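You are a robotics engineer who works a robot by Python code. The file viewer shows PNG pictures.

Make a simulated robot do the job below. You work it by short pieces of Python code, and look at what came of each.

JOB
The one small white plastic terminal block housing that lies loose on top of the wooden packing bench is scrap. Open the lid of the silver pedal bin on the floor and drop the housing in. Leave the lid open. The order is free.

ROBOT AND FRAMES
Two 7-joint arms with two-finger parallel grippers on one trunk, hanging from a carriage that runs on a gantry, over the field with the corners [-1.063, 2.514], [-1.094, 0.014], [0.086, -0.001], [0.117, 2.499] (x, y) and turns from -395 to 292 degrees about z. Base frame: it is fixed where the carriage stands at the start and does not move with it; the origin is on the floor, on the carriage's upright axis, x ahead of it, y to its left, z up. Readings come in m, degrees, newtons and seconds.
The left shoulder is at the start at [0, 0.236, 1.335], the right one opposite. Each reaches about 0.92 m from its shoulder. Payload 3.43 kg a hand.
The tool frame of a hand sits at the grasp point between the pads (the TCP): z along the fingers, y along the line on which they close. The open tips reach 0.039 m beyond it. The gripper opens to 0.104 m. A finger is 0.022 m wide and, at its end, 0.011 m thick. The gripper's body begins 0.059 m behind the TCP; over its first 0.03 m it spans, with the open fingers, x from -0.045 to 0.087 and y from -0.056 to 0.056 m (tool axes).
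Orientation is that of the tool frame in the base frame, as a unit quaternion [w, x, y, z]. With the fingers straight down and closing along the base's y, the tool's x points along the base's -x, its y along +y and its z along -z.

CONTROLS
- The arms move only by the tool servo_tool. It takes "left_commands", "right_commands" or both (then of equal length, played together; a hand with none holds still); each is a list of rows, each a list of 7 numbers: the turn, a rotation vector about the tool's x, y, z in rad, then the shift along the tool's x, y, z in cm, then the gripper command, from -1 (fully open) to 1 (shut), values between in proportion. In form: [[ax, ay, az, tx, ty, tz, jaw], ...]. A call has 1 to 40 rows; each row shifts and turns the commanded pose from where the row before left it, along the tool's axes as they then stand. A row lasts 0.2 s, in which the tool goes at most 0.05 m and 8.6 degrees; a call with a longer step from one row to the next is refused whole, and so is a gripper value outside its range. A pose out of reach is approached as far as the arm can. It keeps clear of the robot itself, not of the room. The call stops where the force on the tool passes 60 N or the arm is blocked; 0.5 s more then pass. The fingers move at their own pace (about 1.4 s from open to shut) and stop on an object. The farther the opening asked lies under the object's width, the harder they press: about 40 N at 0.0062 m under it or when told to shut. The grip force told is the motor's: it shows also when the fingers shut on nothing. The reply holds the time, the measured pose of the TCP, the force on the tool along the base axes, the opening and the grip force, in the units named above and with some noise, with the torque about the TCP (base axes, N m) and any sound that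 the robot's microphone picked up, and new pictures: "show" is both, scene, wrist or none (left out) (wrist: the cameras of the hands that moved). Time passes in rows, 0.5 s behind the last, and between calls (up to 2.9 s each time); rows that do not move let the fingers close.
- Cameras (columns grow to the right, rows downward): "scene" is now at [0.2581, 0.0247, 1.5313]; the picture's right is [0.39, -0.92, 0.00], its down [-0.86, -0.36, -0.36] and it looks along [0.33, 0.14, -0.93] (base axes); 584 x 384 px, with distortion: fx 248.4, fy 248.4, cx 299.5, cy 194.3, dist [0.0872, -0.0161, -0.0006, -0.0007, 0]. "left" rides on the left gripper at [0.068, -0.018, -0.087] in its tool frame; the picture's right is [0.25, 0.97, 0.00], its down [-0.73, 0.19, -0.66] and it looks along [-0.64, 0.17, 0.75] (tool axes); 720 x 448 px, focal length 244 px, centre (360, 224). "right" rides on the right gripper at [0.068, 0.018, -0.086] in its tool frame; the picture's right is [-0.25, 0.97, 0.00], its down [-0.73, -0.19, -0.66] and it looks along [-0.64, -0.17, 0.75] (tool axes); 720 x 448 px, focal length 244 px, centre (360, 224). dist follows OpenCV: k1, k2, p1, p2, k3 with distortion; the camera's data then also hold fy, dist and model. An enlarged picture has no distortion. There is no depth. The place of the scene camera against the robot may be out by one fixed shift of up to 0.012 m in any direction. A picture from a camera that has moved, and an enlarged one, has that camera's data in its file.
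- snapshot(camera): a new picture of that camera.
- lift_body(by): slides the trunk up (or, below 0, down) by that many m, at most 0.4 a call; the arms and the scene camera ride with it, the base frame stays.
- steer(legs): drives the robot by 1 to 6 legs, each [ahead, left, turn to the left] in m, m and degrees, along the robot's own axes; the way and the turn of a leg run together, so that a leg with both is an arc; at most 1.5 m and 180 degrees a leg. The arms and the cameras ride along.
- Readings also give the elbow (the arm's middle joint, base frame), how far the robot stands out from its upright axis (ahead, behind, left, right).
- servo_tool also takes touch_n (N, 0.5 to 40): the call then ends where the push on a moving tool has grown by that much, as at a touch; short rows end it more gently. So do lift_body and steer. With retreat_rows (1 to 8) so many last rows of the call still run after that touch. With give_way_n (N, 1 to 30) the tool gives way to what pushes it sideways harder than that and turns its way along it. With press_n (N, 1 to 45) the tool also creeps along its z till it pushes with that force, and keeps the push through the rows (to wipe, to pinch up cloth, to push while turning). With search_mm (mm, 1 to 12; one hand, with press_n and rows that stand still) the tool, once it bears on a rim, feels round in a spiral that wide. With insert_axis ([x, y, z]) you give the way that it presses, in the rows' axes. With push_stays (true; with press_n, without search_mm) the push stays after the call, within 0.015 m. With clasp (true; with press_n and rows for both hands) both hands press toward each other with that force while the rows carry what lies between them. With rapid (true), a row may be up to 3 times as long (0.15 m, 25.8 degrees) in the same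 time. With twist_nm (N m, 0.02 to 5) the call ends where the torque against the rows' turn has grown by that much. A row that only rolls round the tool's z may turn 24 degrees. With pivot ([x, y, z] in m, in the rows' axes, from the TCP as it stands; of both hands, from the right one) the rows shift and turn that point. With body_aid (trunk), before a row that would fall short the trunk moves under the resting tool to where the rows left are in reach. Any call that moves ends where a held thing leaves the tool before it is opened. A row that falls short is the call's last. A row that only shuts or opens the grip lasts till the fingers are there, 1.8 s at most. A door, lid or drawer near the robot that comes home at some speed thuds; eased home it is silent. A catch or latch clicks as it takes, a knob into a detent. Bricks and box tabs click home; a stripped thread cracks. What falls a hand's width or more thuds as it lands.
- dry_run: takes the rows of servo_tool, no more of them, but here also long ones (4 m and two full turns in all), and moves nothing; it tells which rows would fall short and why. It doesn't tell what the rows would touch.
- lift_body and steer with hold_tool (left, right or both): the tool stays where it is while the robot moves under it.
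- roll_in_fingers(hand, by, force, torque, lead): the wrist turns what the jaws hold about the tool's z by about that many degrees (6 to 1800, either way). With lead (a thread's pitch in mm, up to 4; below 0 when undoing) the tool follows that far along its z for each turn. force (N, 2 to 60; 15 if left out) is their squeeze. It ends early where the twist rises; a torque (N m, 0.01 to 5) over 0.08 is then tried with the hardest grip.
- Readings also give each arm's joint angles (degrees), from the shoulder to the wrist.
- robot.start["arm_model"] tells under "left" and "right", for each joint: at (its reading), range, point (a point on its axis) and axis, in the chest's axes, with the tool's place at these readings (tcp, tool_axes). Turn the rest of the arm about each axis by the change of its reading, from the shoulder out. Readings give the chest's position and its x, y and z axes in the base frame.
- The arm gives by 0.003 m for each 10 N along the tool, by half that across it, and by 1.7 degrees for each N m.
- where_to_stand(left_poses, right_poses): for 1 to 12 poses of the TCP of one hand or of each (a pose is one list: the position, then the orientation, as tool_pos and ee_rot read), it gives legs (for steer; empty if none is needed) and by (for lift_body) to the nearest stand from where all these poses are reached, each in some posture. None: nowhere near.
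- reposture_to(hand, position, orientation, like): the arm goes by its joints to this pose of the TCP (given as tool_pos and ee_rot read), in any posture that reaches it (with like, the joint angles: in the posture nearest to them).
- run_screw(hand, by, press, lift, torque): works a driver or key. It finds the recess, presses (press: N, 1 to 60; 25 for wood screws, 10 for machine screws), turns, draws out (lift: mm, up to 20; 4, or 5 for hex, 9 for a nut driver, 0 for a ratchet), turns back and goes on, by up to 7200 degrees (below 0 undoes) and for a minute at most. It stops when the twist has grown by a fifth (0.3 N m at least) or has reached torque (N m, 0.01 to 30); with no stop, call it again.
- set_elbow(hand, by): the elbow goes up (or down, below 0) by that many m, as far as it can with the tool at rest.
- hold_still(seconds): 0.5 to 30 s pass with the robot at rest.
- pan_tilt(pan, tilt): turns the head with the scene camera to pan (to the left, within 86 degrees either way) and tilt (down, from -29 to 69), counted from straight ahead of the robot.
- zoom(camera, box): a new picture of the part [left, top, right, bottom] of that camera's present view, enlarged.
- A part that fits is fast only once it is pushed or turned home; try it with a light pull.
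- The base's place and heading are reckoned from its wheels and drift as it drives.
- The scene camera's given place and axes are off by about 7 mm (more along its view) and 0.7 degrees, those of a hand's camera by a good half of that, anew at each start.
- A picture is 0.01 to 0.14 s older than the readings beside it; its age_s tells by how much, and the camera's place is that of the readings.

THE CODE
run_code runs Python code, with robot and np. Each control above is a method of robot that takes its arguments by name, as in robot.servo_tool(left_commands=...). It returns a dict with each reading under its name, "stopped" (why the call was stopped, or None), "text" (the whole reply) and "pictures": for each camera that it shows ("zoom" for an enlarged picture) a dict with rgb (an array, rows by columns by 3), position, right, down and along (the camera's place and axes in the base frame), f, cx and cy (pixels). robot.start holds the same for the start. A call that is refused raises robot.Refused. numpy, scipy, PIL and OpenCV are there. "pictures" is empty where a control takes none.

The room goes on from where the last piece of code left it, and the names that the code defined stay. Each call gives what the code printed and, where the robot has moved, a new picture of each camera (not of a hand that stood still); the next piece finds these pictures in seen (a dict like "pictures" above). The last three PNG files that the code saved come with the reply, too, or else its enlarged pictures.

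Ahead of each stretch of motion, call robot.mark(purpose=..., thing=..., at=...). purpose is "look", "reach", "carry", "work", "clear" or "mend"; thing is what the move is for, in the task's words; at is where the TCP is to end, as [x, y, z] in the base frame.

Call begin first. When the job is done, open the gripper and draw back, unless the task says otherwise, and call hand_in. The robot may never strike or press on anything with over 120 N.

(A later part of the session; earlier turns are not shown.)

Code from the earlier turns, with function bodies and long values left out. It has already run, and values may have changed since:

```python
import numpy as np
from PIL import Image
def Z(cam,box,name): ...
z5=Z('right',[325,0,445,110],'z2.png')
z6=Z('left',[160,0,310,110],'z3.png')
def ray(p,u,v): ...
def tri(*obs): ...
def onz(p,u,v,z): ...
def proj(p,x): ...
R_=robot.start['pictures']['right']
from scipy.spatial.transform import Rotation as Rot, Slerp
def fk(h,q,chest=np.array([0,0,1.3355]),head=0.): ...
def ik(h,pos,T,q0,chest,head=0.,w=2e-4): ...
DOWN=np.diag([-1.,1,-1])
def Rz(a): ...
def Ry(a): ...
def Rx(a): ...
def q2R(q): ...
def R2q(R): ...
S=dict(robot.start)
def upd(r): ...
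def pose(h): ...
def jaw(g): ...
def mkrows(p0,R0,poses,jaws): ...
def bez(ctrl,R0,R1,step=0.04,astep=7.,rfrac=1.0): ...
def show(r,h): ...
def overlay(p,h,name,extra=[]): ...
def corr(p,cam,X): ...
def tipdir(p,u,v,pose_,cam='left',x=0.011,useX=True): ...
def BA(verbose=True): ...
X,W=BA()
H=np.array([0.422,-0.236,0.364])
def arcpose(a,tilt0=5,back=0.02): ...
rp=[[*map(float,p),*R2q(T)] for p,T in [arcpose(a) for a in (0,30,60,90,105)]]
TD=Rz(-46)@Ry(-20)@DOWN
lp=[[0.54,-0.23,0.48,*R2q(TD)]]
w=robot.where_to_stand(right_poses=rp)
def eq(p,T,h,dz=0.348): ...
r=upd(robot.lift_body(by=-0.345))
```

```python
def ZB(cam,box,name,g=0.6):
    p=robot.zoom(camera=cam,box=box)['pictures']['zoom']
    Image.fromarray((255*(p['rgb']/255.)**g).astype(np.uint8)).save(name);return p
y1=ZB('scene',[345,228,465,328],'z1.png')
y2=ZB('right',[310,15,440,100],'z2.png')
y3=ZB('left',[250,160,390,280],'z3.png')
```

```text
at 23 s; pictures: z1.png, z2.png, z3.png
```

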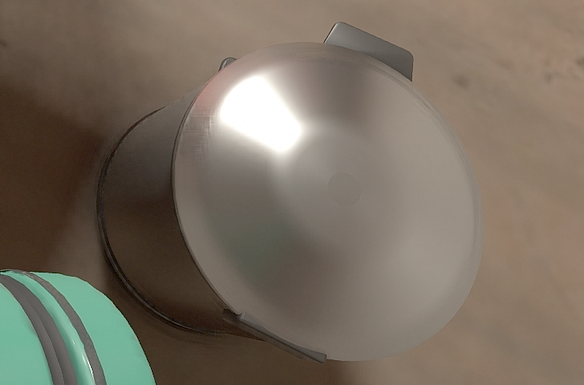

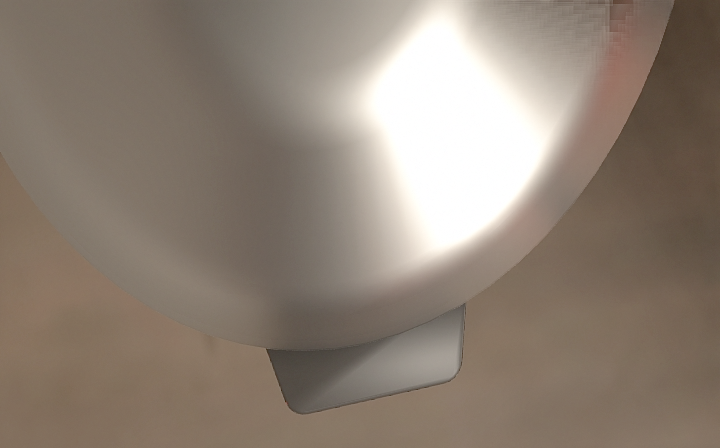

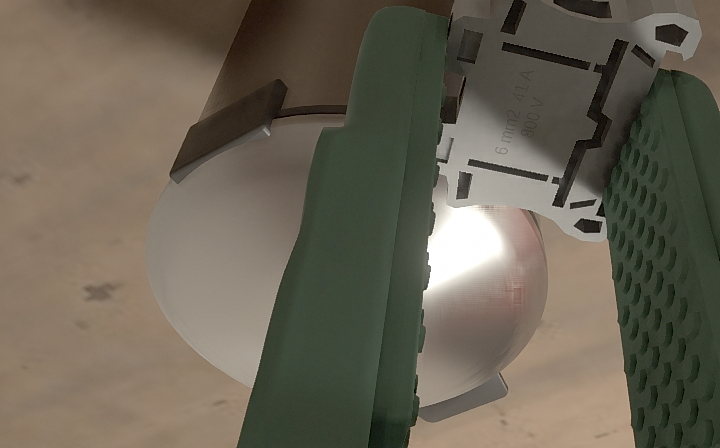

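```python
c1,c2,c3=corr(y1,'scene',X),corr(y2,'right',X),corr(y3,'left',X)
print('tab+',tri((c1,337,23),(c2,459,377),(c3,507,394)))
print('tab-',tri((c1,412,55),(c2,296,413),(c3,428,421)))
print('hinge+ top',tri((c1,240,315),(c3,269,131)))
print('hinge- top',tri((c1,326,356),(c3,178,182)))
print('hinge+ bot',tri((c1,224,312),(c3,282,80)))
print('centre',tri((c1,344,189),(corr(z6,'left',X),268,168),(corr(z5,'right',X),364,177)))
y4=ZB('scene',[378,296,422,328],'z1.png');y5=ZB('left',[255,172,310,215],'z2.png');y6=ZB('left',[325,250,372,280],'z3.png')
```

```text
tab+ (array([ 0.687, -0.198,  0.356]), [0.0001, 0.0001, 0.0001])
tab- (array([ 0.689, -0.264,  0.355]), [0.0014, 0.0012, 0.0013])
hinge+ top (array([ 0.427, -0.205,  0.357]), [0.0001, 0.0001])
hinge- top (array([ 0.431, -0.275,  0.354]), [0.0007, 0.0007])
hinge+ bot (array([ 0.429, -0.211,  0.299]), [0.0003, 0.0003])
centre (array([ 0.545, -0.234,  0.398]), [0.0014, 0.0007, 0.0008])
at 23 s; pictures: z1.png, z2.png, z3.png
```

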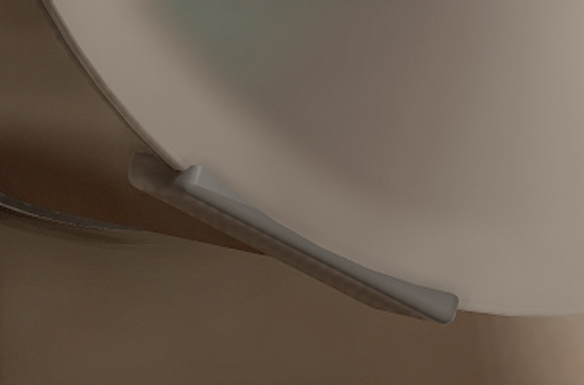

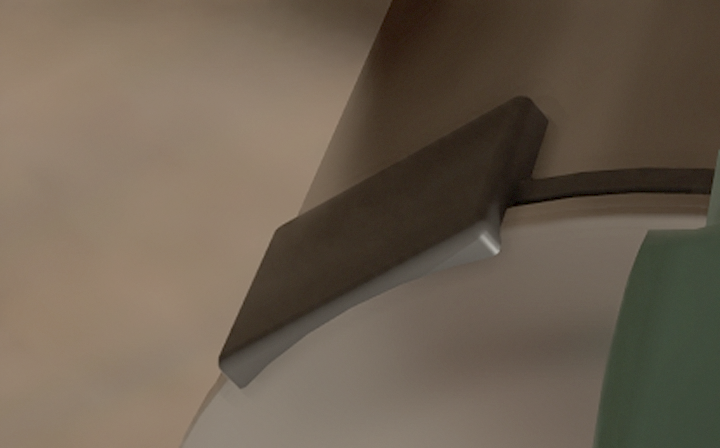

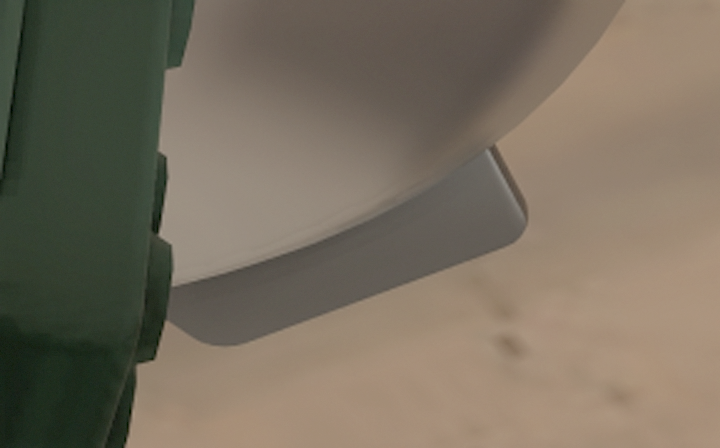

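```python
c4,c5,c6=corr(y4,'scene',X),corr(y5,'left',X),corr(y6,'left',X)
print('h+ top front',tri((c4,199,167),(c5,496,251)))
print('h+ top back',tri((c4,187,188),(c5,483,232)))
print('h- top front',tri((c4,457,297),(c5,244,387)))
print('h- top back',tri((c4,447,321),(c5,222,362)))
print('h+ bot back',tri((c4,133,184),(c5,524,98)))
def circ(Pn):
    Pn=np.array(Pn)[:,:2];A=np.c_[2*Pn,np.ones(len(Pn))];s=np.linalg.lstsq(A,(Pn**2).sum(1),rcond=None)[0];return s[:2],np.sqrt(s[2]+s[:2]@s[:2])
for z in (0.35,0.355,0.36):
    print(z,circ([onz(c1,u,v,z) for u,v in [(175,170),(190,110),(181,235),(205,283),(370,361),(440,333),(484,240),(468,160),(430,103),(260,48)]]))
print('tab outline',[onz(c2,u,v,0.356) for u,v in [(267,349),(287,403),(310,414),(447,383),(462,367),(466,304)]])
print('tab outline',[onz(c1,u,v,0.356) for u,v in [(322,43),(333,26),(345,23),(405,49),(413,60),(412,82)]])
```

```text
h+ top front (array([ 0.43 , -0.208,  0.355]), [0.0001, 0.0001])
h+ top back (array([ 0.424, -0.206,  0.358]), [0.0003, 0.0003])
h- top front (array([ 0.432, -0.275,  0.355]), [0.0004, 0.0004])
h- top back (array([ 0.426, -0.275,  0.354]), [0.0002, 0.0002])
h+ bot back (array([ 0.423, -0.208,  0.308]), [0.0009, 0.0009])
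0.35 (array([ 0.547, -0.238]), np.float64(0.1262008610508678))
0.355 (array([ 0.546, -0.237]), np.float64(0.12546545504485482))
0.36 (array([ 0.545, -0.235]), np.float64(0.12473909521820764))
tab outline [array([ 0.665, -0.27 ,  0.356]), array([ 0.685, -0.266,  0.356]), array([ 0.69 , -0.258,  0.356]), array([ 0.689, -0.203,  0.356]), array([ 0.684, -0.197,  0.356]), array([ 0.663, -0.194,  0.356])]
tab outline [array([ 0.664, -0.193,  0.356]), array([ 0.683, -0.196,  0.356]), array([ 0.691, -0.205,  0.356]), array([ 0.693, -0.258,  0.356]), array([ 0.687, -0.267,  0.356]), array([ 0.668, -0.272,  0.356])]
at 23 s; pictures: none, as the robot has not moved
```

```python
yaw=2.2;H=np.array([0.426,-0.2412,0.351]);TAB=np.array([0.678,-0.2315,0.355])
TL=Rz(yaw)@Ry(-5)@DOWN
G=TAB-TL[:,2]*0.019;PRE=G-TL[:,2]*0.12;print(G,PRE)
ch=np.array(S['chest position']);hd=4.75
q1,e,er=ik('right',PRE,TL,np.array([5,15,30,40,22,-80,22.]),ch,hd);print(q1,e)
q0=np.array(S['right_joint angles'])
for t in np.linspace(0,1,11):
    p,T,J=fk('right',q0+(q1-q0)*t,ch,hd)
    a=pose('right')[0];u=(PRE-a)/np.linalg.norm(PRE-a);s=np.clip((p-a)@u,0,np.linalg.norm(PRE-a))
    print(round(t,1),p,T[:,2],'off line',round(np.linalg.norm(p-a-s*u),3))
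```

```text
[ 0.676 -0.232  0.374] [ 0.666 -0.232  0.493]
[  4.869  11.315  35.233  38.881  29.445 -96.432  26.899] 2.6303458261397033e-06
0.0 [ 0.63  -0.263  0.838] [ 0.002  0.001 -1.   ] off line 0.001
0.1 [ 0.651 -0.362  0.83 ] [ 0.04  -0.472 -0.881] off line 0.102
0.2 [ 0.683 -0.432  0.863] [ 0.146 -0.81  -0.568] off line 0.179
0.3 [ 0.731 -0.454  0.912] [ 0.331 -0.927 -0.177] off line 0.229
0.4 [ 0.788 -0.425  0.947] [ 0.572 -0.806  0.151] off line 0.252
0.5 [ 0.842 -0.357  0.944] [ 0.811 -0.504  0.297] off line 0.256
0.6 [ 0.877 -0.274  0.889] [ 0.969 -0.132  0.206] off line 0.253
0.7 [ 0.877 -0.204  0.79 ] [ 0.98   0.179 -0.091] off line 0.247
0.8 [ 0.836 -0.17   0.67 ] [ 0.81   0.325 -0.488] off line 0.203
0.9 [ 0.76  -0.181  0.562] [ 0.487  0.257 -0.835] off line 0.116
1.0 [ 0.666 -0.232  0.493] [ 0.087  0.003 -0.996] off line 0.0
at 23 s; pictures: none, as the robot has not moved
```

```python
print('wall',onz(R_,100,0,0),onz(R_,325,322,0))
robot.mark(purpose='reach',thing='tab of the pedal bin lid',at=PRE.tolist())
try:
    r=upd(robot.reposture_to(hand='right',position=PRE.tolist(),orientation=R2q(TL),like=[float(x) for x in q1]));print(r['text'])
except robot.Refused as e:print('refused',e)
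```

```text
wall [ 0.173 -1.248  0.   ] [ 2.767 -1.284  0.   ]
time: 29.6
left_tool_pos: [0.3074, 0.0068, 0.6752]
left_ee_rot: [-0.002, 0.369, 0.929, 0.002]
left_ft_force: [0.4, 0.6, 0.5]
left_wrist_torque: [0.0, 0.02, 0.0]
left_finger_gap: 0.0291
left_grasp_force: 39.8
left_joint angles: [-48.1, -48.1, 74.6, 90.0, 110.1, 159.0, 110.3]
left_elbow: [0.0487, 0.2472, 0.7545]
right_tool_pos: [0.6665, -0.2321, 0.4941]
right_ee_rot: [0.044, -0.017, 0.999, 0.003]
right_ft_force: [-0.3, 0.7, -1.4]
right_wrist_torque: [0.02, 0.02, -0.01]
right_finger_gap: 0.104
right_grasp_force: 0.1
right_joint angles: [5.0, 7.1, 65.5, 6.1, 26.0, -87.5, 23.3]
right_elbow: [0.2871, -0.2313, 0.8181]
trunk travel left (down, up): [-0.03, 0.61]
robot x, y, heading: [0.0827, 0.0037, 4.7]
stands out: [0.604, 0.168, 0.415, 0.35]
chest position: [0.0803, 0.0032, 0.991]
chest axes: [[0.9965, 0.0831, 0.0001], [-0.0831, 0.9965, 0.0], [-0.0001, 0.0, 1.0]]
head pan, tilt: [23.0, 68.8]
at 30 s; pictures: scene, right
```

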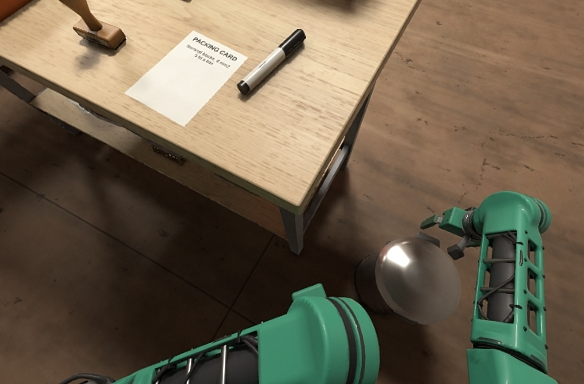

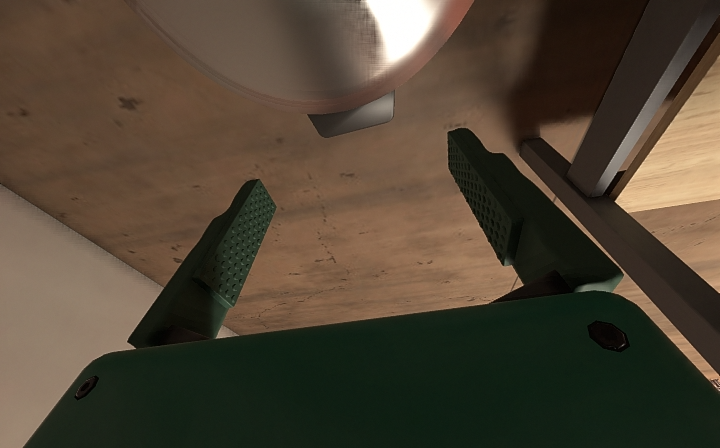

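```python
y7=ZB('right',[285,70,420,155],'z1.png')
def arc(G,T,H,angs,yaw=yaw):
    ax=Rz(yaw)@np.array([0,-1.,0]);out=[]
    for a in angs:
        M=Rot.from_rotvec(ax*np.radians(a)).as_matrix();out.append((H+M@(G-H),M@T))
    return out
P,R=pose('right')
ps=bez([P,G],R,TL)+arc(G,TL,H,np.arange(4,113,4))
print(len(ps),robot.dry_run(right_commands=mkrows(P,R,ps,-1))['text'])
```

```text
34 right hand would fall short: row 34 (row 34: joint 5 at its end (1 is at the shoulder); short by 0.007 m and 2.0 degrees; another posture of the arm reaches the last pose; with body_aid the robot looks for a place from which the rows are in reach)
at 30 s; pictures: scene, z1.png
```

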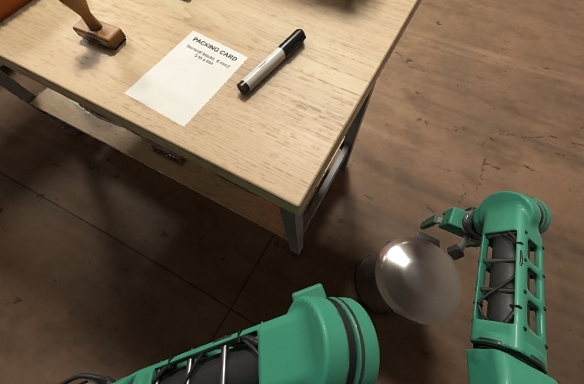

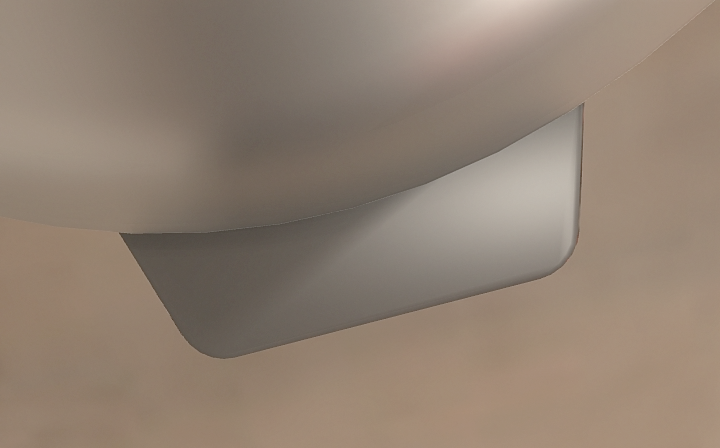

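```python
c7=corr(y7,'right',X)
print(tri((c7,570,262),(c2,459,377),(c3,507,394),(c1,337,23)),tri((c7,570,262),(c2,459,377)))
print(tri((c7,200,351),(c2,296,413),(c3,428,421),(c1,412,55)),tri((c7,200,351),(c2,296,413)))
for z in (0.352,0.356):
  print(z)
  for u,v in [(119,233),(184,334),(235,357),(540,279),(579,235),(584,103)]:
    w=onz(c7,u,v,z);print((w*1000).round(1),(TL.T@(w-G)*1000).round(1))
```

```text
(array([ 0.688, -0.199,  0.356]), [0.0005, 0.0003, 0.0001, 0.0001]) (array([ 0.686, -0.199,  0.359]), [0.0003, 0.0003])
(array([ 0.689, -0.264,  0.355]), [0.0003, 0.0012, 0.0012, 0.0015]) (array([ 0.688, -0.263,  0.358]), [0.0005, 0.0005])
0.352
[ 667.8 -271.4  352. ] [ 11.9 -39.5  21. ]
[ 686.8 -266.7  352. ] [ -7.2 -35.5  22.6]
[ 692.9 -259.3  352. ] [-13.5 -28.4  23.2]
[ 691.4 -204.   352. ] [-14.1  27.   23.2]
[ 685.5 -196.6  352. ] [-8.5 34.6 22.8]
[ 665.4 -193.4  352. ] [11.3 38.6 21. ]
0.356
[ 666.4 -270.3  356. ] [ 12.9 -38.3  16.9]
[ 685.1 -265.7  356. ] [ -5.8 -34.4  18.5]
[ 691.1 -258.4  356. ] [-12.1 -27.4  19.1]
[ 689.6 -204.2  356. ] [-12.7  26.8  19.1]
[ 683.8 -196.8  356. ] [-7.2 34.5 18.6]
[ 664.1 -193.7  356. ] [12.3 38.3 16.9]
at 30 s; pictures: none, as the robot has not moved
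```

```python
G=G+np.array([0.003,0,0]);P,R=pose('right')
ps=bez([P,G-TL[:,2]*0.06,G],R,TL,step=0.022)
robot.mark(purpose='reach',thing='tab of the pedal bin lid',at=G.tolist())
r=upd(robot.servo_tool(right_commands=mkrows(P,R,ps,jaw(0.094))));show(r,'right');print(G,r['chest position'])
y8=ZB('right',[240,100,480,250],'z1.png');y9=ZB('scene',[395,205,475,265],'z2.png');y10=ZB('left',[315,235,385,290],'z3.png')
```

```text
stopped None t 31.7
  tool_pos [0.6795, -0.2314, 0.3761]
  ee_rot [0.045, -0.022, 0.999, -0.001]
  ft_force [0.5, -0.3, 0.9]
  wrist_torque [-0.01, 0.02, 0.02]
  finger_gap 0.0941
  grasp_force 0.2
  joint angles [4.7, 34.4, 21.5, 6.0, 18.2, -66.6, 15.7]
  elbow [0.3451, -0.2296, 0.7954]
[ 0.679 -0.232  0.374] [0.0803, 0.0032, 0.991]
at 32 s; pictures: scene, right, z1.png, z2.png, z3.png
```

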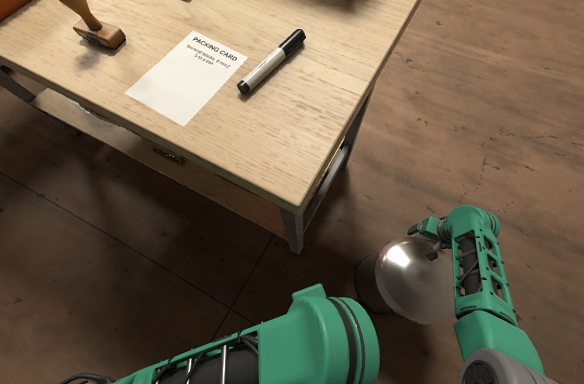

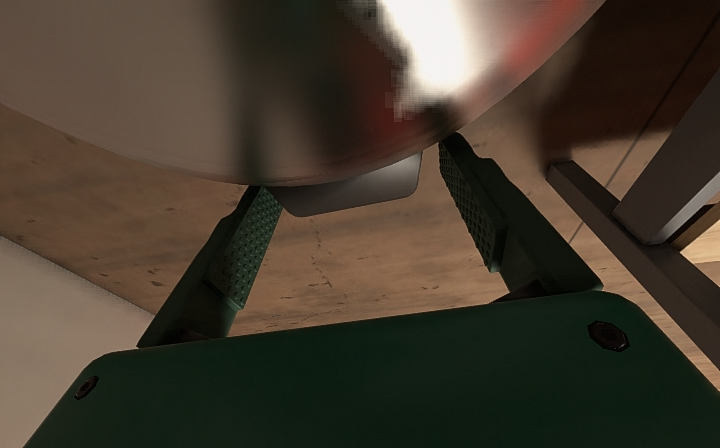

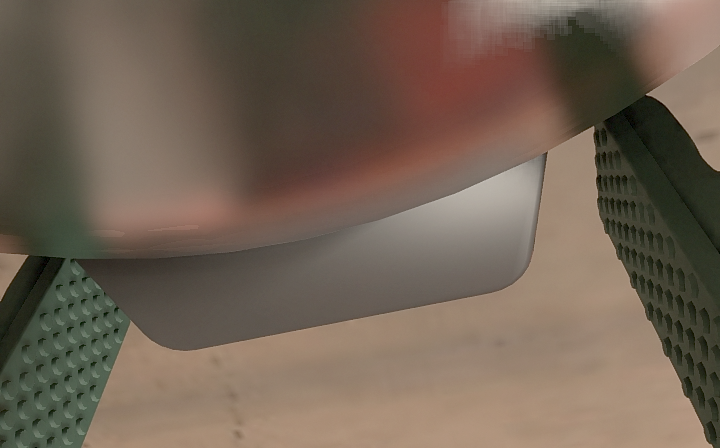

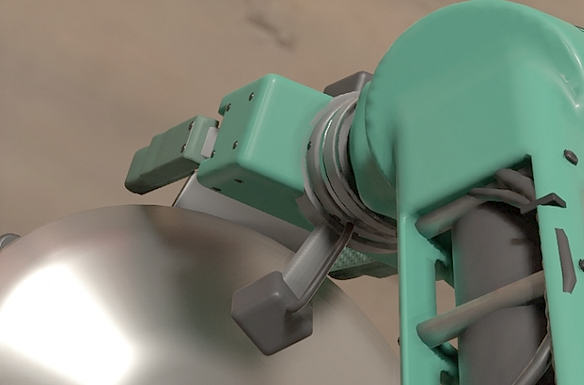

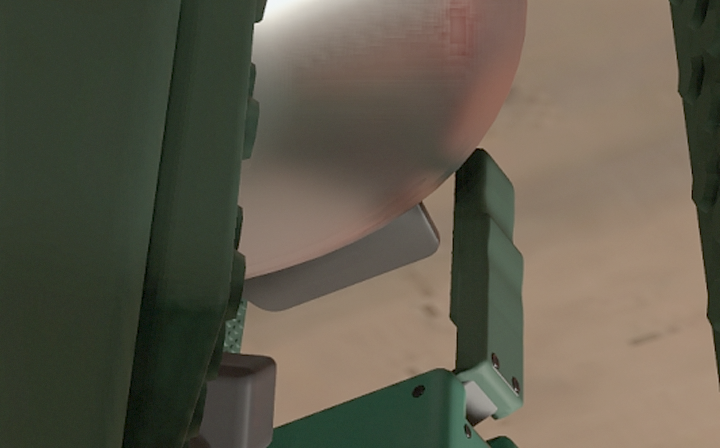

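```python
c8=corr(y8,'right',X);c10=corr(y10,'left',X);P,R=pose('right')
for a,b,c in [((525,278),(570,262),(437,250)),((163,346),(200,351),(262,308))]:
    w,e=tri((c8,*a),(c7,*b),(c10,*c));print(w,e,(R.T@(w-P)*1000).round(1))
for u,v in [(75,260),(150,339),(190,350),(500,291),(532,260),(547,153)]:
    w=onz(c8,u,v,0.356);print((w*1000).round(1),(R.T@(w-P)*1000).round(1))
```

```text
[ 0.687 -0.199  0.357] [0.0005, 0.0006, 0.0004] [-6.9 32.1 19.3]
[ 0.688 -0.265  0.355] [0.0011, 0.0008, 0.0019] [ -5.4 -33.7  21.3]
[ 667.3 -269.8  356. ] [ 15.6 -37.7  18.9]
[ 686.4 -265.2  356. ] [ -3.6 -34.   20.6]
[ 690.5 -259.3  356. ] [ -7.9 -28.3  21. ]
[ 689.1 -202.9  356. ] [-9.  28.1 20.9]
[ 683.7 -197.2  356. ] [-3.9 34.1 20.4]
[ 664.6 -194.3  356. ] [15.  37.8 18.7]
at 32 s; pictures: none, as the robot has not moved
```

```python
robot.mark(purpose='reach',thing='tab of the pedal bin lid',at=P.tolist())
r=upd(robot.servo_tool(right_commands=[[0,0,0,0,0,0,jaw(0.06)],[0,0,0,0,0,0,jaw(0.06)],[0,0,0,0,0,0,jaw(0.06)]]));show(r,'right');print(r.get('right_mean force'))
y11=ZB('right',[240,100,480,250],'z1.png')
```

```text
stopped None t 33.2
  tool_pos [0.6808, -0.2337, 0.372]
  ee_rot [0.044, -0.022, 0.999, -0.001]
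  ft_force [0.5, -1.8, -0.6]
  wrist_torque [-0.35, -0.09, -0.09]
  finger_gap 0.0761
  grasp_force 40.0
  joint angles [4.8, 34.8, 20.8, 6.2, 18.1, -66.4, 15.6]
  elbow [0.346, -0.2307, 0.7975]
[0.34, -1.49, -0.09]
at 33 s; pictures: scene, right, z1.png
```

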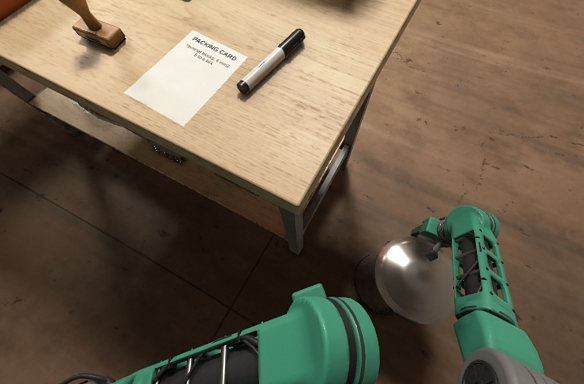

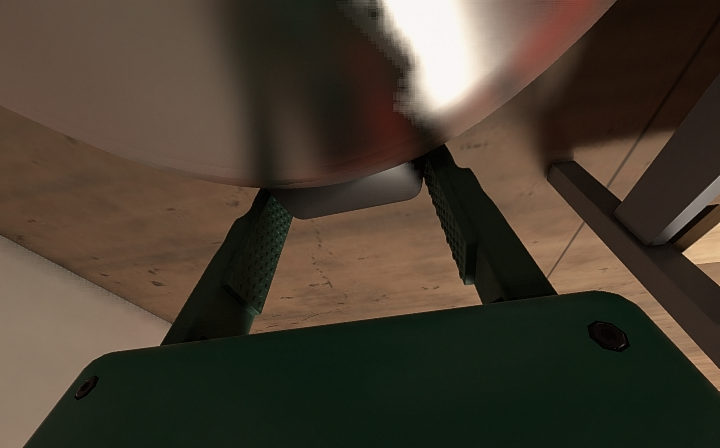

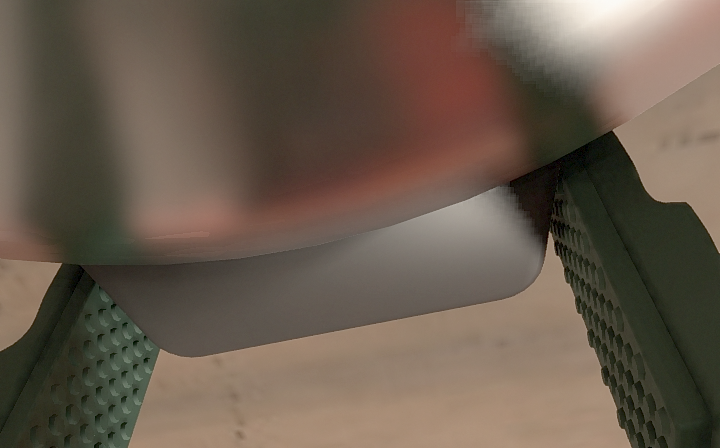

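```python
JL=jaw(0.06)
angs=[1.5,4.5,9,14,19,24,29,34,39,43,45]
ps=arc(G,TL,H,angs)
robot.mark(purpose='work',thing='lid of the silver pedal bin',at=arc(G,TL,H,[100])[0][0].tolist())
r=upd(robot.servo_tool(right_commands=mkrows(G,TL,ps,JL)+[[0,0,0,0,0,0,JL]]*0));show(r,'right');print(ps[-1][0]);print(r['text'][-400:])
y12=ZB('scene',[330,200,480,335],'z1.png');y13=ZB('left',[220,110,420,300],'z2.png')
```

```text
stopped None t 35.8
  tool_pos [0.5887, -0.2362, 0.546]
  ee_rot [0.422, -0.019, 0.906, -0.001]
  ft_force [-0.7, 2.7, -1.6]
  wrist_torque [-0.51, -0.16, -0.27]
  finger_gap 0.0761
  grasp_force 39.8
  joint angles [6.1, -47.7, 59.8, 75.6, 14.7, -44.0, 5.9]
  elbow [0.0532, -0.2328, 0.7363]
[ 0.589 -0.235  0.546]
 5.9]
right_elbow: [0.0532, -0.2328, 0.7363]
right joints allow a turn about the tool's z of: [170.0, -180.0]
trunk travel left (down, up): [-0.005, 0.635]
robot x, y, heading: [0.0827, 0.0038, 4.7]
stands out: [0.523, 0.198, 0.415, 0.334]
chest position: [0.0795, 0.0026, 0.9957]
chest axes: [[0.9965, 0.0832, -0.0002], [-0.0832, 0.9965, 0.0003], [0.0003, -0.0003, 1.0]]
head pan, tilt: [23.0, 68.8]
at 36 s; pictures: scene, right, z1.png, z2.png
```

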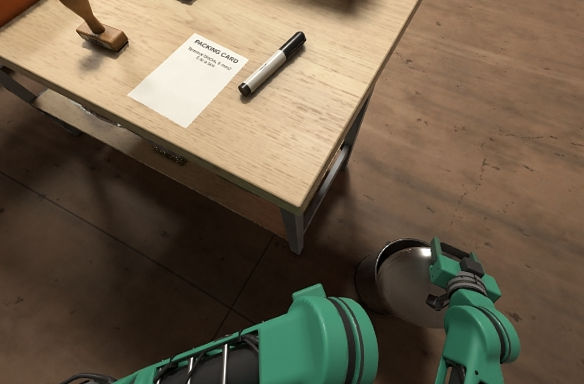

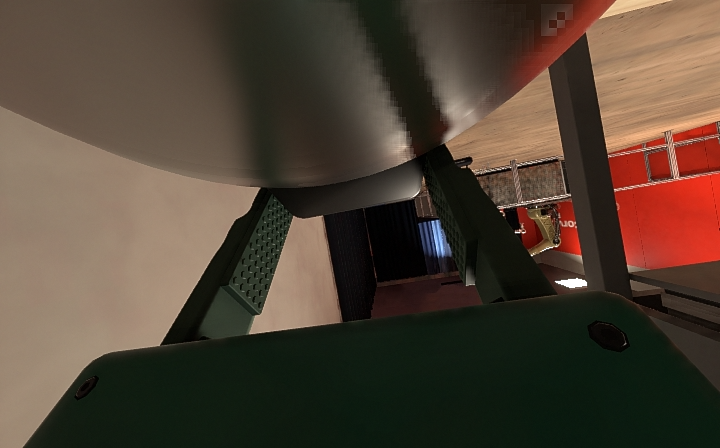

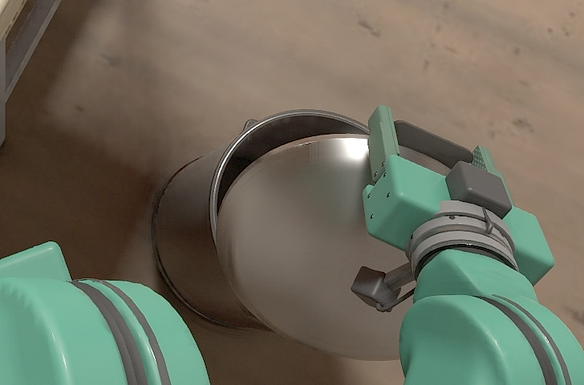

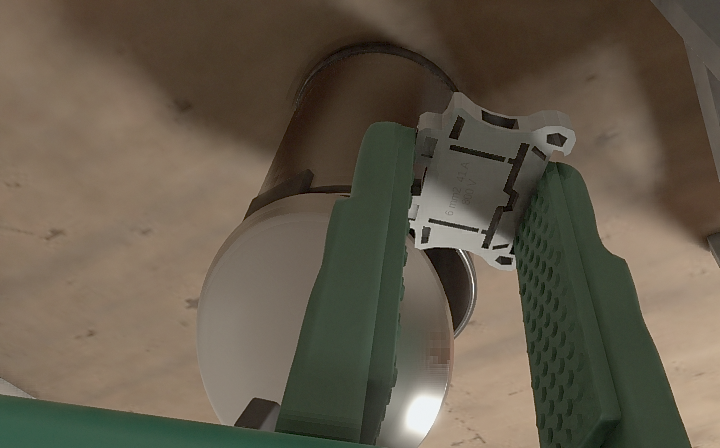

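```python
pa,Ta=arc(G,TL,H,[45])[0]
angs=[46.5,50,54,58,61,64,66.5,69,71.5,74,76.5,79,82,84.5,86]
ps=arc(G,TL,H,angs);rw=mkrows(pa,Ta,ps,JL)
d=robot.dry_run(right_commands=mkrows(pa,Ta,arc(G,TL,H,angs+list(range(88,113,2))),JL))['text'];print(d)
if 'every row' in robot.dry_run(right_commands=rw)['text']:
    r=upd(robot.servo_tool(right_commands=rw));show(r,'right');print(ps[-1][0]);print(r['text'][-400:])
    y12=ZB('scene',[330,200,500,384],'z1.png');y13=ZB('left',[150,110,420,320],'z2.png')
```

```text
every row is in reach
stopped None t 39.2
  tool_pos [0.4208, -0.2406, 0.6079]
  ee_rot [0.715, -0.016, 0.699, 0.008]
  ft_force [0.7, 4.3, 2.3]
  wrist_torque [-0.2, -0.21, -0.2]
  finger_gap 0.0756
  grasp_force 40.2
  joint angles [14.7, -50.8, -2.6, 123.3, 157.2, -28.3, -145.6]
  elbow [-0.13, -0.1933, 0.7688]
[ 0.421 -0.241  0.606]
-145.6]
right_elbow: [-0.13, -0.1933, 0.7688]
right joints allow a turn about the tool's z of: [320.0, -30.0]
trunk travel left (down, up): [-0.017, 0.623]
robot x, y, heading: [0.0827, 0.0037, 4.7]
stands out: [0.356, 0.299, 0.417, 0.327]
chest position: [0.0804, 0.0042, 0.9977]
chest axes: [[0.9965, 0.0832, 0.0002], [-0.0832, 0.9965, 0.0005], [-0.0002, -0.0005, 1.0]]
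head pan, tilt: [23.0, 68.8]
at 39 s; pictures: scene, right, z1.png, z2.png
```

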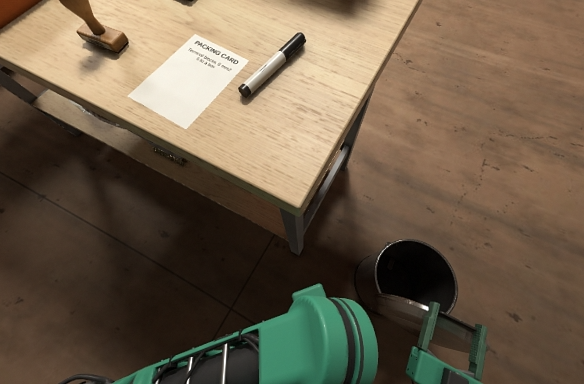

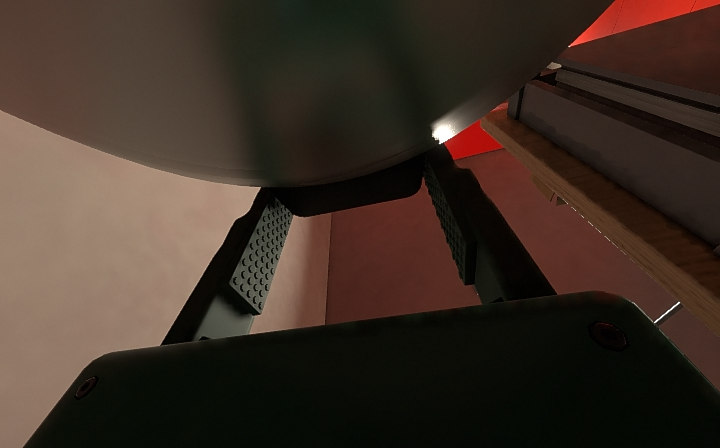

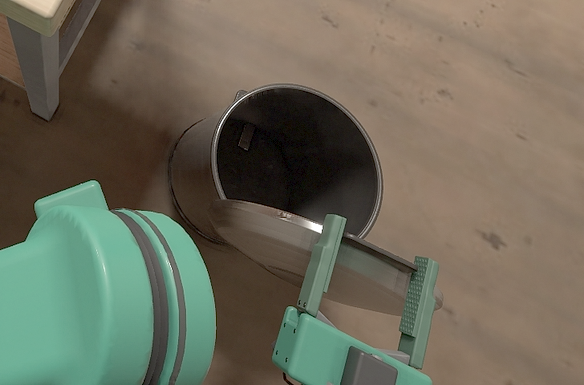

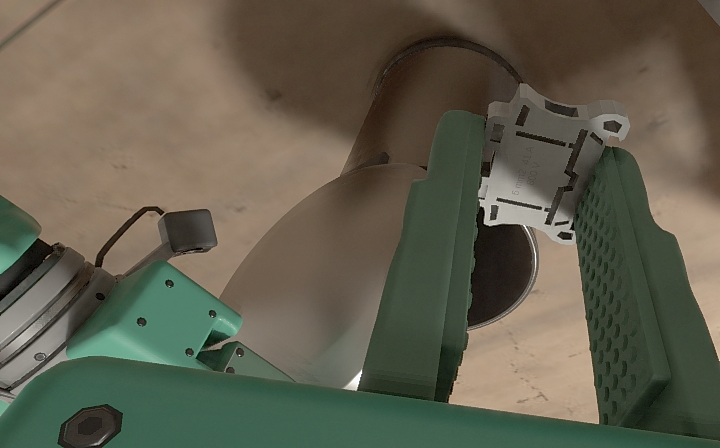

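```python
pa,Ta=arc(G,TL,H,[86])[0]
angs=list(np.arange(87,106.1,1.0))
ps=arc(G,TL,H,angs);rw=mkrows(pa,Ta,ps,JL)
def lidang():
    P,R=pose('right');a=P-H;b=G-H
    return np.degrees(np.arctan2(a[2],a[0])-np.arctan2(b[2],b[0])),np.degrees(np.linalg.norm(Rot.from_matrix(R@TL.T).as_rotvec()))
r=upd(robot.servo_tool(right_commands=rw,touch_n=2.0));show(r,'right');print(lidang());print(r['text'][-500:])
y14=ZB('scene',[330,200,500,384],'z1.png');y15=ZB('left',[150,110,420,320],'z2.png')
```

```text
stopped stopped in row 2 (right hand): the force on the tool changed by as much as was asked; the commanded pose now lies on the row's line, as far along as the tool got t 40.2
  tool_pos [0.4203, -0.2407, 0.6079]
  ee_rot [0.716, -0.017, 0.698, 0.009]
  ft_force [-0.2, 0.4, 2.5]
  wrist_torque [-0.06, 0.08, 0.02]
  finger_gap 0.0756
  grasp_force 40.1
  joint angles [14.4, -50.8, -2.6, 123.2, 158.0, -28.4, -146.2]
  elbow [-0.1263, -0.1936, 0.7666]
(np.float64(86.09987805684051), np.float64(86.44785919619795))
]
right joints allow a turn about the tool's z of: [320.0, -30.0]
trunk travel left (down, up): [-0.01, 0.63]
robot x, y, heading: [0.0827, 0.0037, 4.7]
stands out: [0.355, 0.299, 0.416, 0.327]
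chest position: [0.0809, 0.0027, 0.9965]
chest axes: [[0.9965, 0.083, 0.0], [-0.083, 0.9965, 0.0], [0.0, 0.0, 1.0]]
head pan, tilt: [23.0, 68.8]
stopped in row 2 (right hand): the force on the tool changed by as much as was asked; the commanded pose now lies on the row's line, as far along as the tool got
at 40 s; pictures: scene, z1.png, z2.png
```

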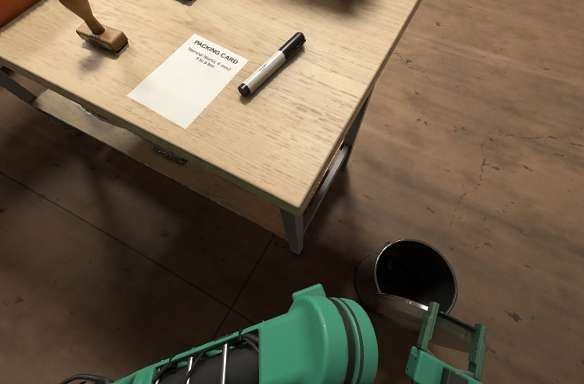

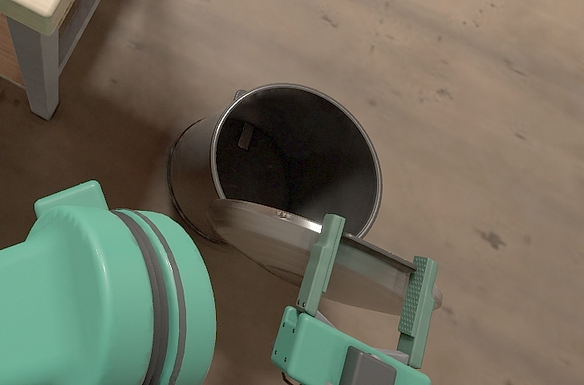

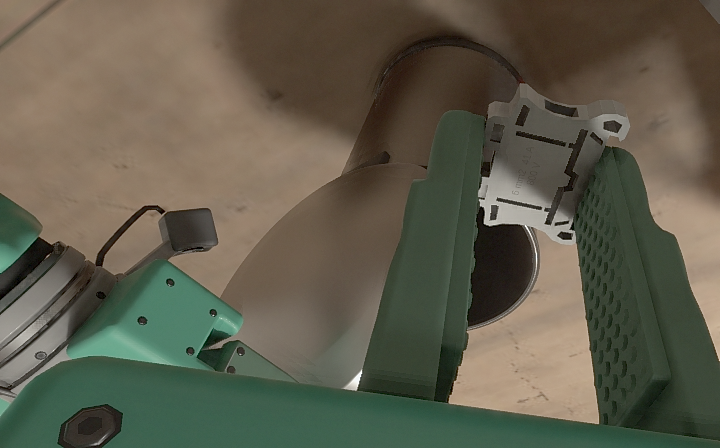

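```python
pa,Ta=arc(G,TL,H,[86.2])[0]
angs=list(np.arange(87,104.1,1.0))
ps=arc(G,TL,H,angs);rw=mkrows(pa,Ta,ps,JL)
r=upd(robot.servo_tool(right_commands=rw,touch_n=4.5));show(r,'right');print(lidang());print(r['text'][-400:])
y16=ZB('scene',[330,200,500,384],'z1.png');y17=ZB('left',[150,110,420,320],'z2.png')
```

```text
stopped stopped in row 2 (right hand): the force on the tool changed by as much as was asked; the commanded pose now lies on the row's line, as far along as the tool got t 41.1
  tool_pos [0.4206, -0.2428, 0.6075]
  ee_rot [0.721, -0.016, 0.692, 0.008]
  ft_force [-0.3, -0.5, 3.0]
  wrist_torque [-0.22, 0.04, 0.07]
  finger_gap 0.0756
  grasp_force 39.8
  joint angles [14.4, -50.5, -2.8, 122.6, 159.6, -29.8, -147.0]
  elbow [-0.1285, -0.1917, 0.7662]
(np.float64(86.03487830619035), np.float64(87.34079221486566))
ot x, y, heading: [0.0826, 0.0037, 4.7]
stands out: [0.355, 0.299, 0.416, 0.327]
chest position: [0.0809, 0.0025, 0.9965]
chest axes: [[0.9965, 0.0831, 0.0], [-0.0831, 0.9965, -0.0002], [-0.0001, 0.0001, 1.0]]
head pan, tilt: [23.0, 68.8]
stopped in row 2 (right hand): the force on the tool changed by as much as was asked; the commanded pose now lies on the row's line, as far along as the tool got
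at 41 s; pictures: scene, right, z1.png, z2.png
```

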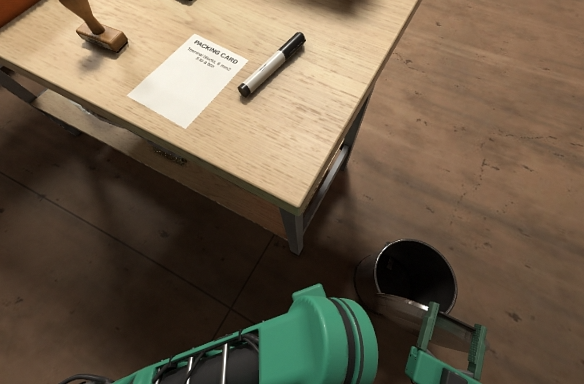

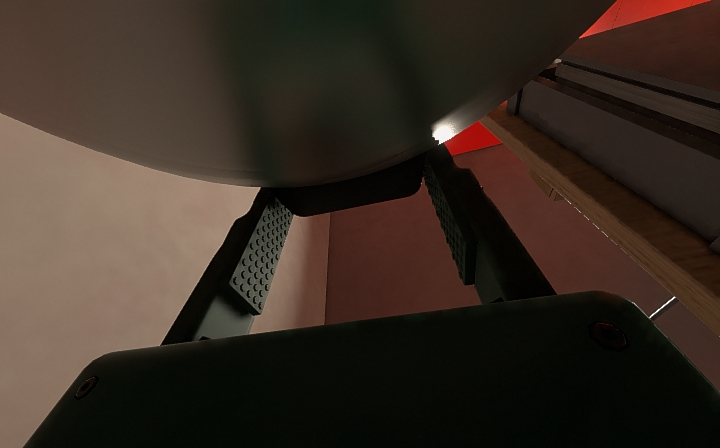

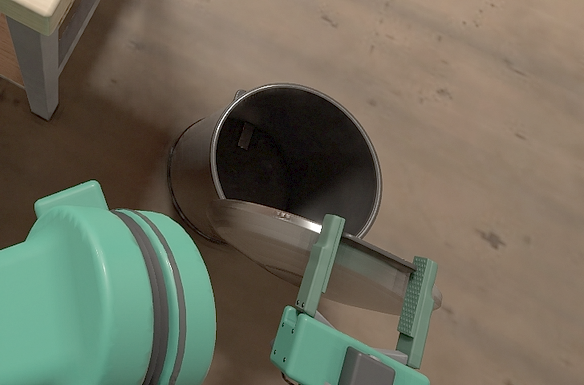

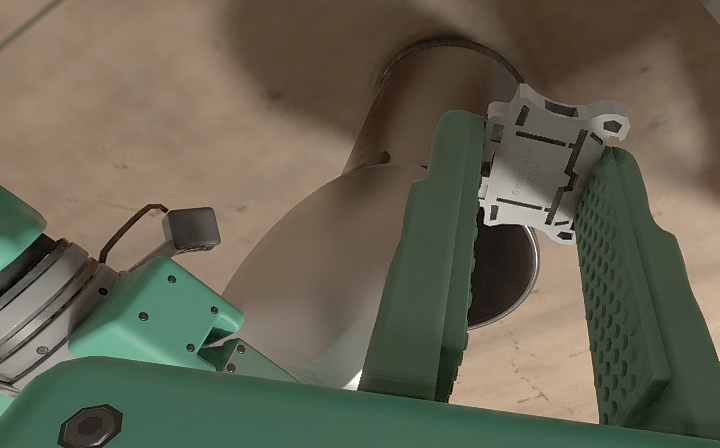

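```python
P,R=pose('right');ps=arc(P,R,H,[0.6,1.3,2.0])
r=upd(robot.servo_tool(right_commands=mkrows(P,R,ps,JL)+[[0,0,0,0,0,0,JL]]*2));show(r,'right');print(lidang(),r.get('right_mean force'));print(r['text'][-300:])
y18=ZB('scene',[330,200,500,384],'z1.png');y19=ZB('left',[150,110,420,320],'z2.png')
```

```text
stopped None t 42.2
  tool_pos [0.4127, -0.2428, 0.6071]
  ee_rot [0.736, -0.017, 0.677, 0.009]
  ft_force [0.2, 2.3, 3.0]
  wrist_torque [-0.17, 0.02, -0.3]
  finger_gap 0.0756
  grasp_force 40.0
  joint angles [15.7, -50.5, -3.6, 121.6, 162.1, -34.8, -147.1]
  elbow [-0.1321, -0.1857, 0.7669]
(np.float64(87.80169130176914), np.float64(89.77032357332529)) [-0.83, 1.35, 3.19]
of: [320.0, -20.0]
trunk travel left (down, up): [-0.01, 0.63]
robot x, y, heading: [0.0827, 0.0037, 4.7]
stands out: [0.347, 0.3, 0.416, 0.327]
chest position: [0.0809, 0.003, 0.9965]
chest axes: [[0.9965, 0.0831, 0.0001], [-0.0831, 0.9965, 0.0002], [0.0, -0.0002, 1.0]]
head pan, tilt: [23.0, 68.8]
at 42 s; pictures: scene, right, z1.png, z2.png
```

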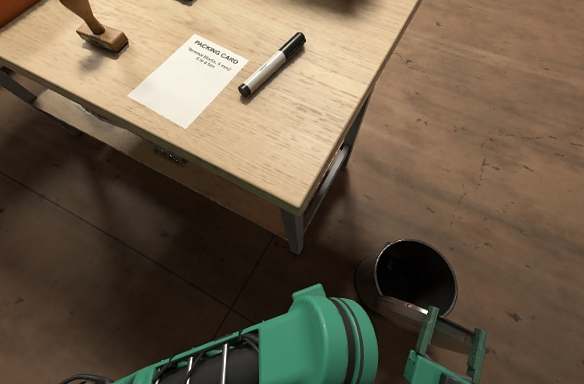

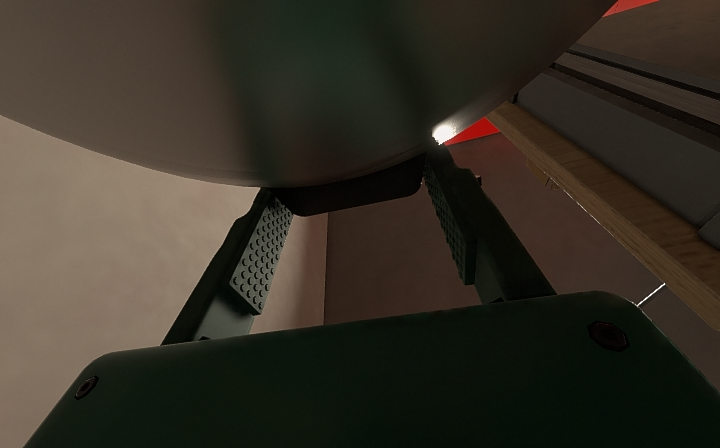

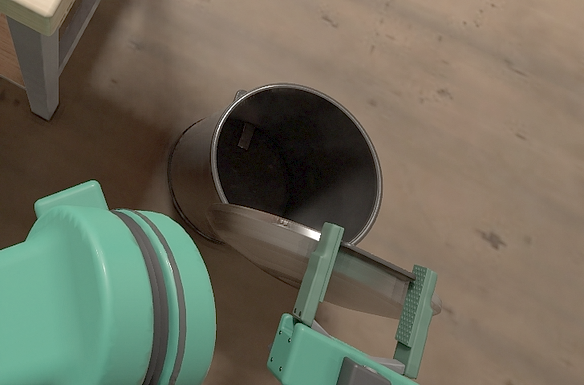

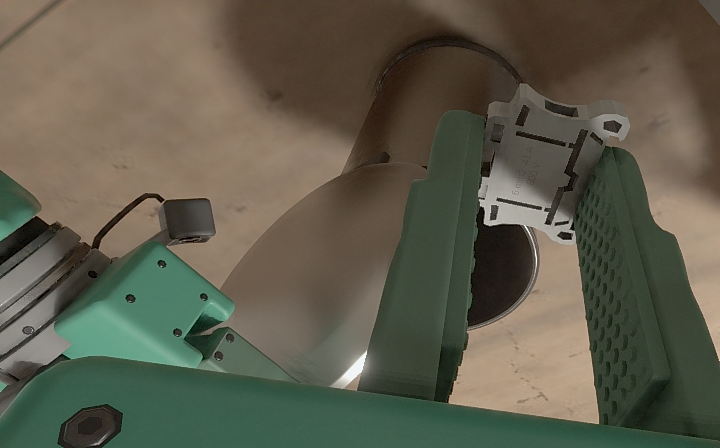

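```python
P,R=pose('right');a0,b0=lidang()
def nxt(a1,n):
    out=[]
    for f in np.arange(1,n+1)/n:
        p=arc(P,R,H,[(a1-a0)*f])[0][0];T=arc(P,R,H,[(a1-b0)*f])[0][1];out.append((p,T))
    return out
print(robot.dry_run(right_commands=mkrows(P,R,nxt(112,16),JL))['text'])
ps=nxt(97,6)
r=upd(robot.servo_tool(right_commands=mkrows(P,R,ps,JL)+[[0,0,0,0,0,0,JL]]*2));show(r,'right');print(lidang(),r.get('right_mean force'));print(r['text'][-300:])
y20=ZB('scene',[330,200,500,384],'z1.png');y21=ZB('left',[150,110,420,320],'z2.png')
```

```text
right hand would fall short: row 6 (row 6: joint 5 at its end (1 is at the shoulder); short by 0.007 m and 2.0 degrees; another posture of the arm reaches the last pose; with body_aid the robot looks for a place from which the rows are in reach)
stopped None t 44.0
  tool_pos [0.3743, -0.2453, 0.6033]
  ee_rot [0.78, -0.018, 0.625, 0.015]
  ft_force [5.0, 0.2, 8.3]
  wrist_torque [-0.19, -0.07, 0.11]
  finger_gap 0.0756
  grasp_force 40.1
  joint angles [24.9, -50.8, -6.3, 117.7, 163.6, -55.4, -138.4]
  elbow [-0.1236, -0.1475, 0.7746]
(np.float64(96.40927006797106), np.float64(97.58239520065061)) [5.09, 0.47, 7.69]
310.0, -30.0]
trunk travel left (down, up): [-0.01, 0.63]
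robot x, y, heading: [0.0827, 0.0037, 4.7]
stands out: [0.31, 0.299, 0.416, 0.33]
chest position: [0.0812, 0.0029, 0.9965]
chest axes: [[0.9965, 0.0831, 0.0008], [-0.0831, 0.9965, -0.0002], [-0.0009, 0.0002, 1.0]]
head pan, tilt: [23.0, 68.8]
at 44 s; pictures: scene, right, z1.png, z2.png
```

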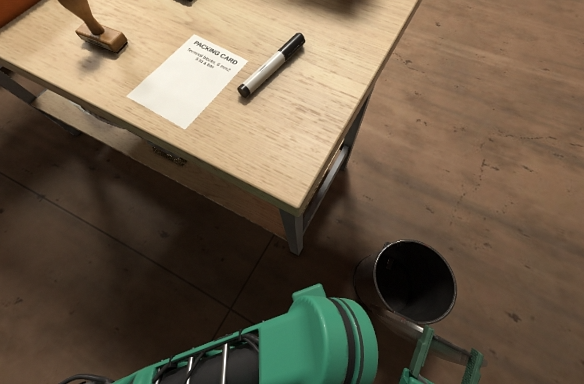

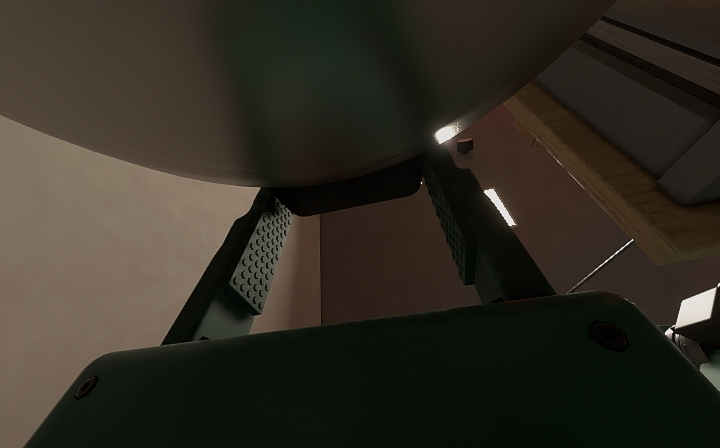

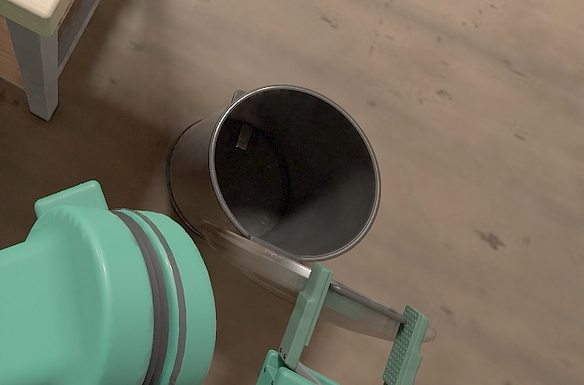

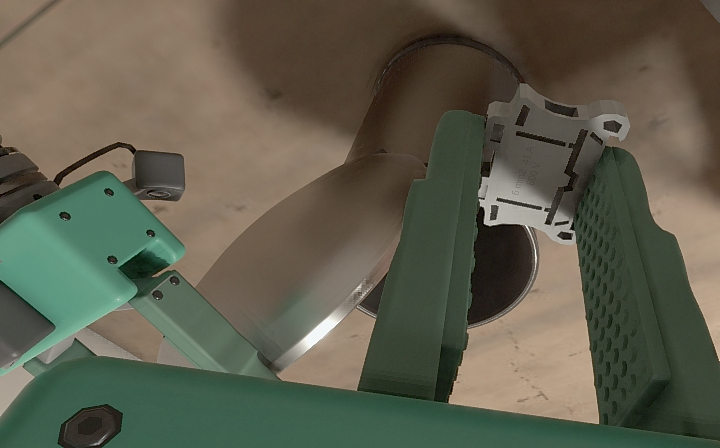

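```python
P,R=pose('right');ps=arc(P,R,H,[-0.7,-1.4]);pe,Te=ps[-1]
END=np.array([0.30,-0.275,0.66]);TE=Ry(12)@Te
ps2=bez([pe,pe-Te[:,2]*0.03+[0,0,0.025],END],Te,TE,step=0.03)
rw=mkrows(P,R,ps,JL)+[[0,0,0,0,0,0,JL],[0,0,0,0,0,0,-1]]+mkrows(pe,Te,ps2,-1)
d=robot.dry_run(right_commands=rw)['text'];print(d)
if 'every row' in d:
    robot.mark(purpose='clear',thing='lid of the silver pedal bin',at=END.tolist())
    r=upd(robot.servo_tool(right_commands=rw));show(r,'right');print(r['text'][-400:])
    y22=ZB('scene',[330,200,500,384],'z1.png');y23=ZB('left',[150,110,420,320],'z2.png')
```

```text
right hand would fall short: row 9, 10 (row 9: the arm would meet the other arm; short by 0.016 m and 2.0 degrees; the last pose is in reach with the trunk moved by 0.05 m; with body_aid the robot looks for a place from which the rows are in reach)
at 44 s; pictures: scene
```

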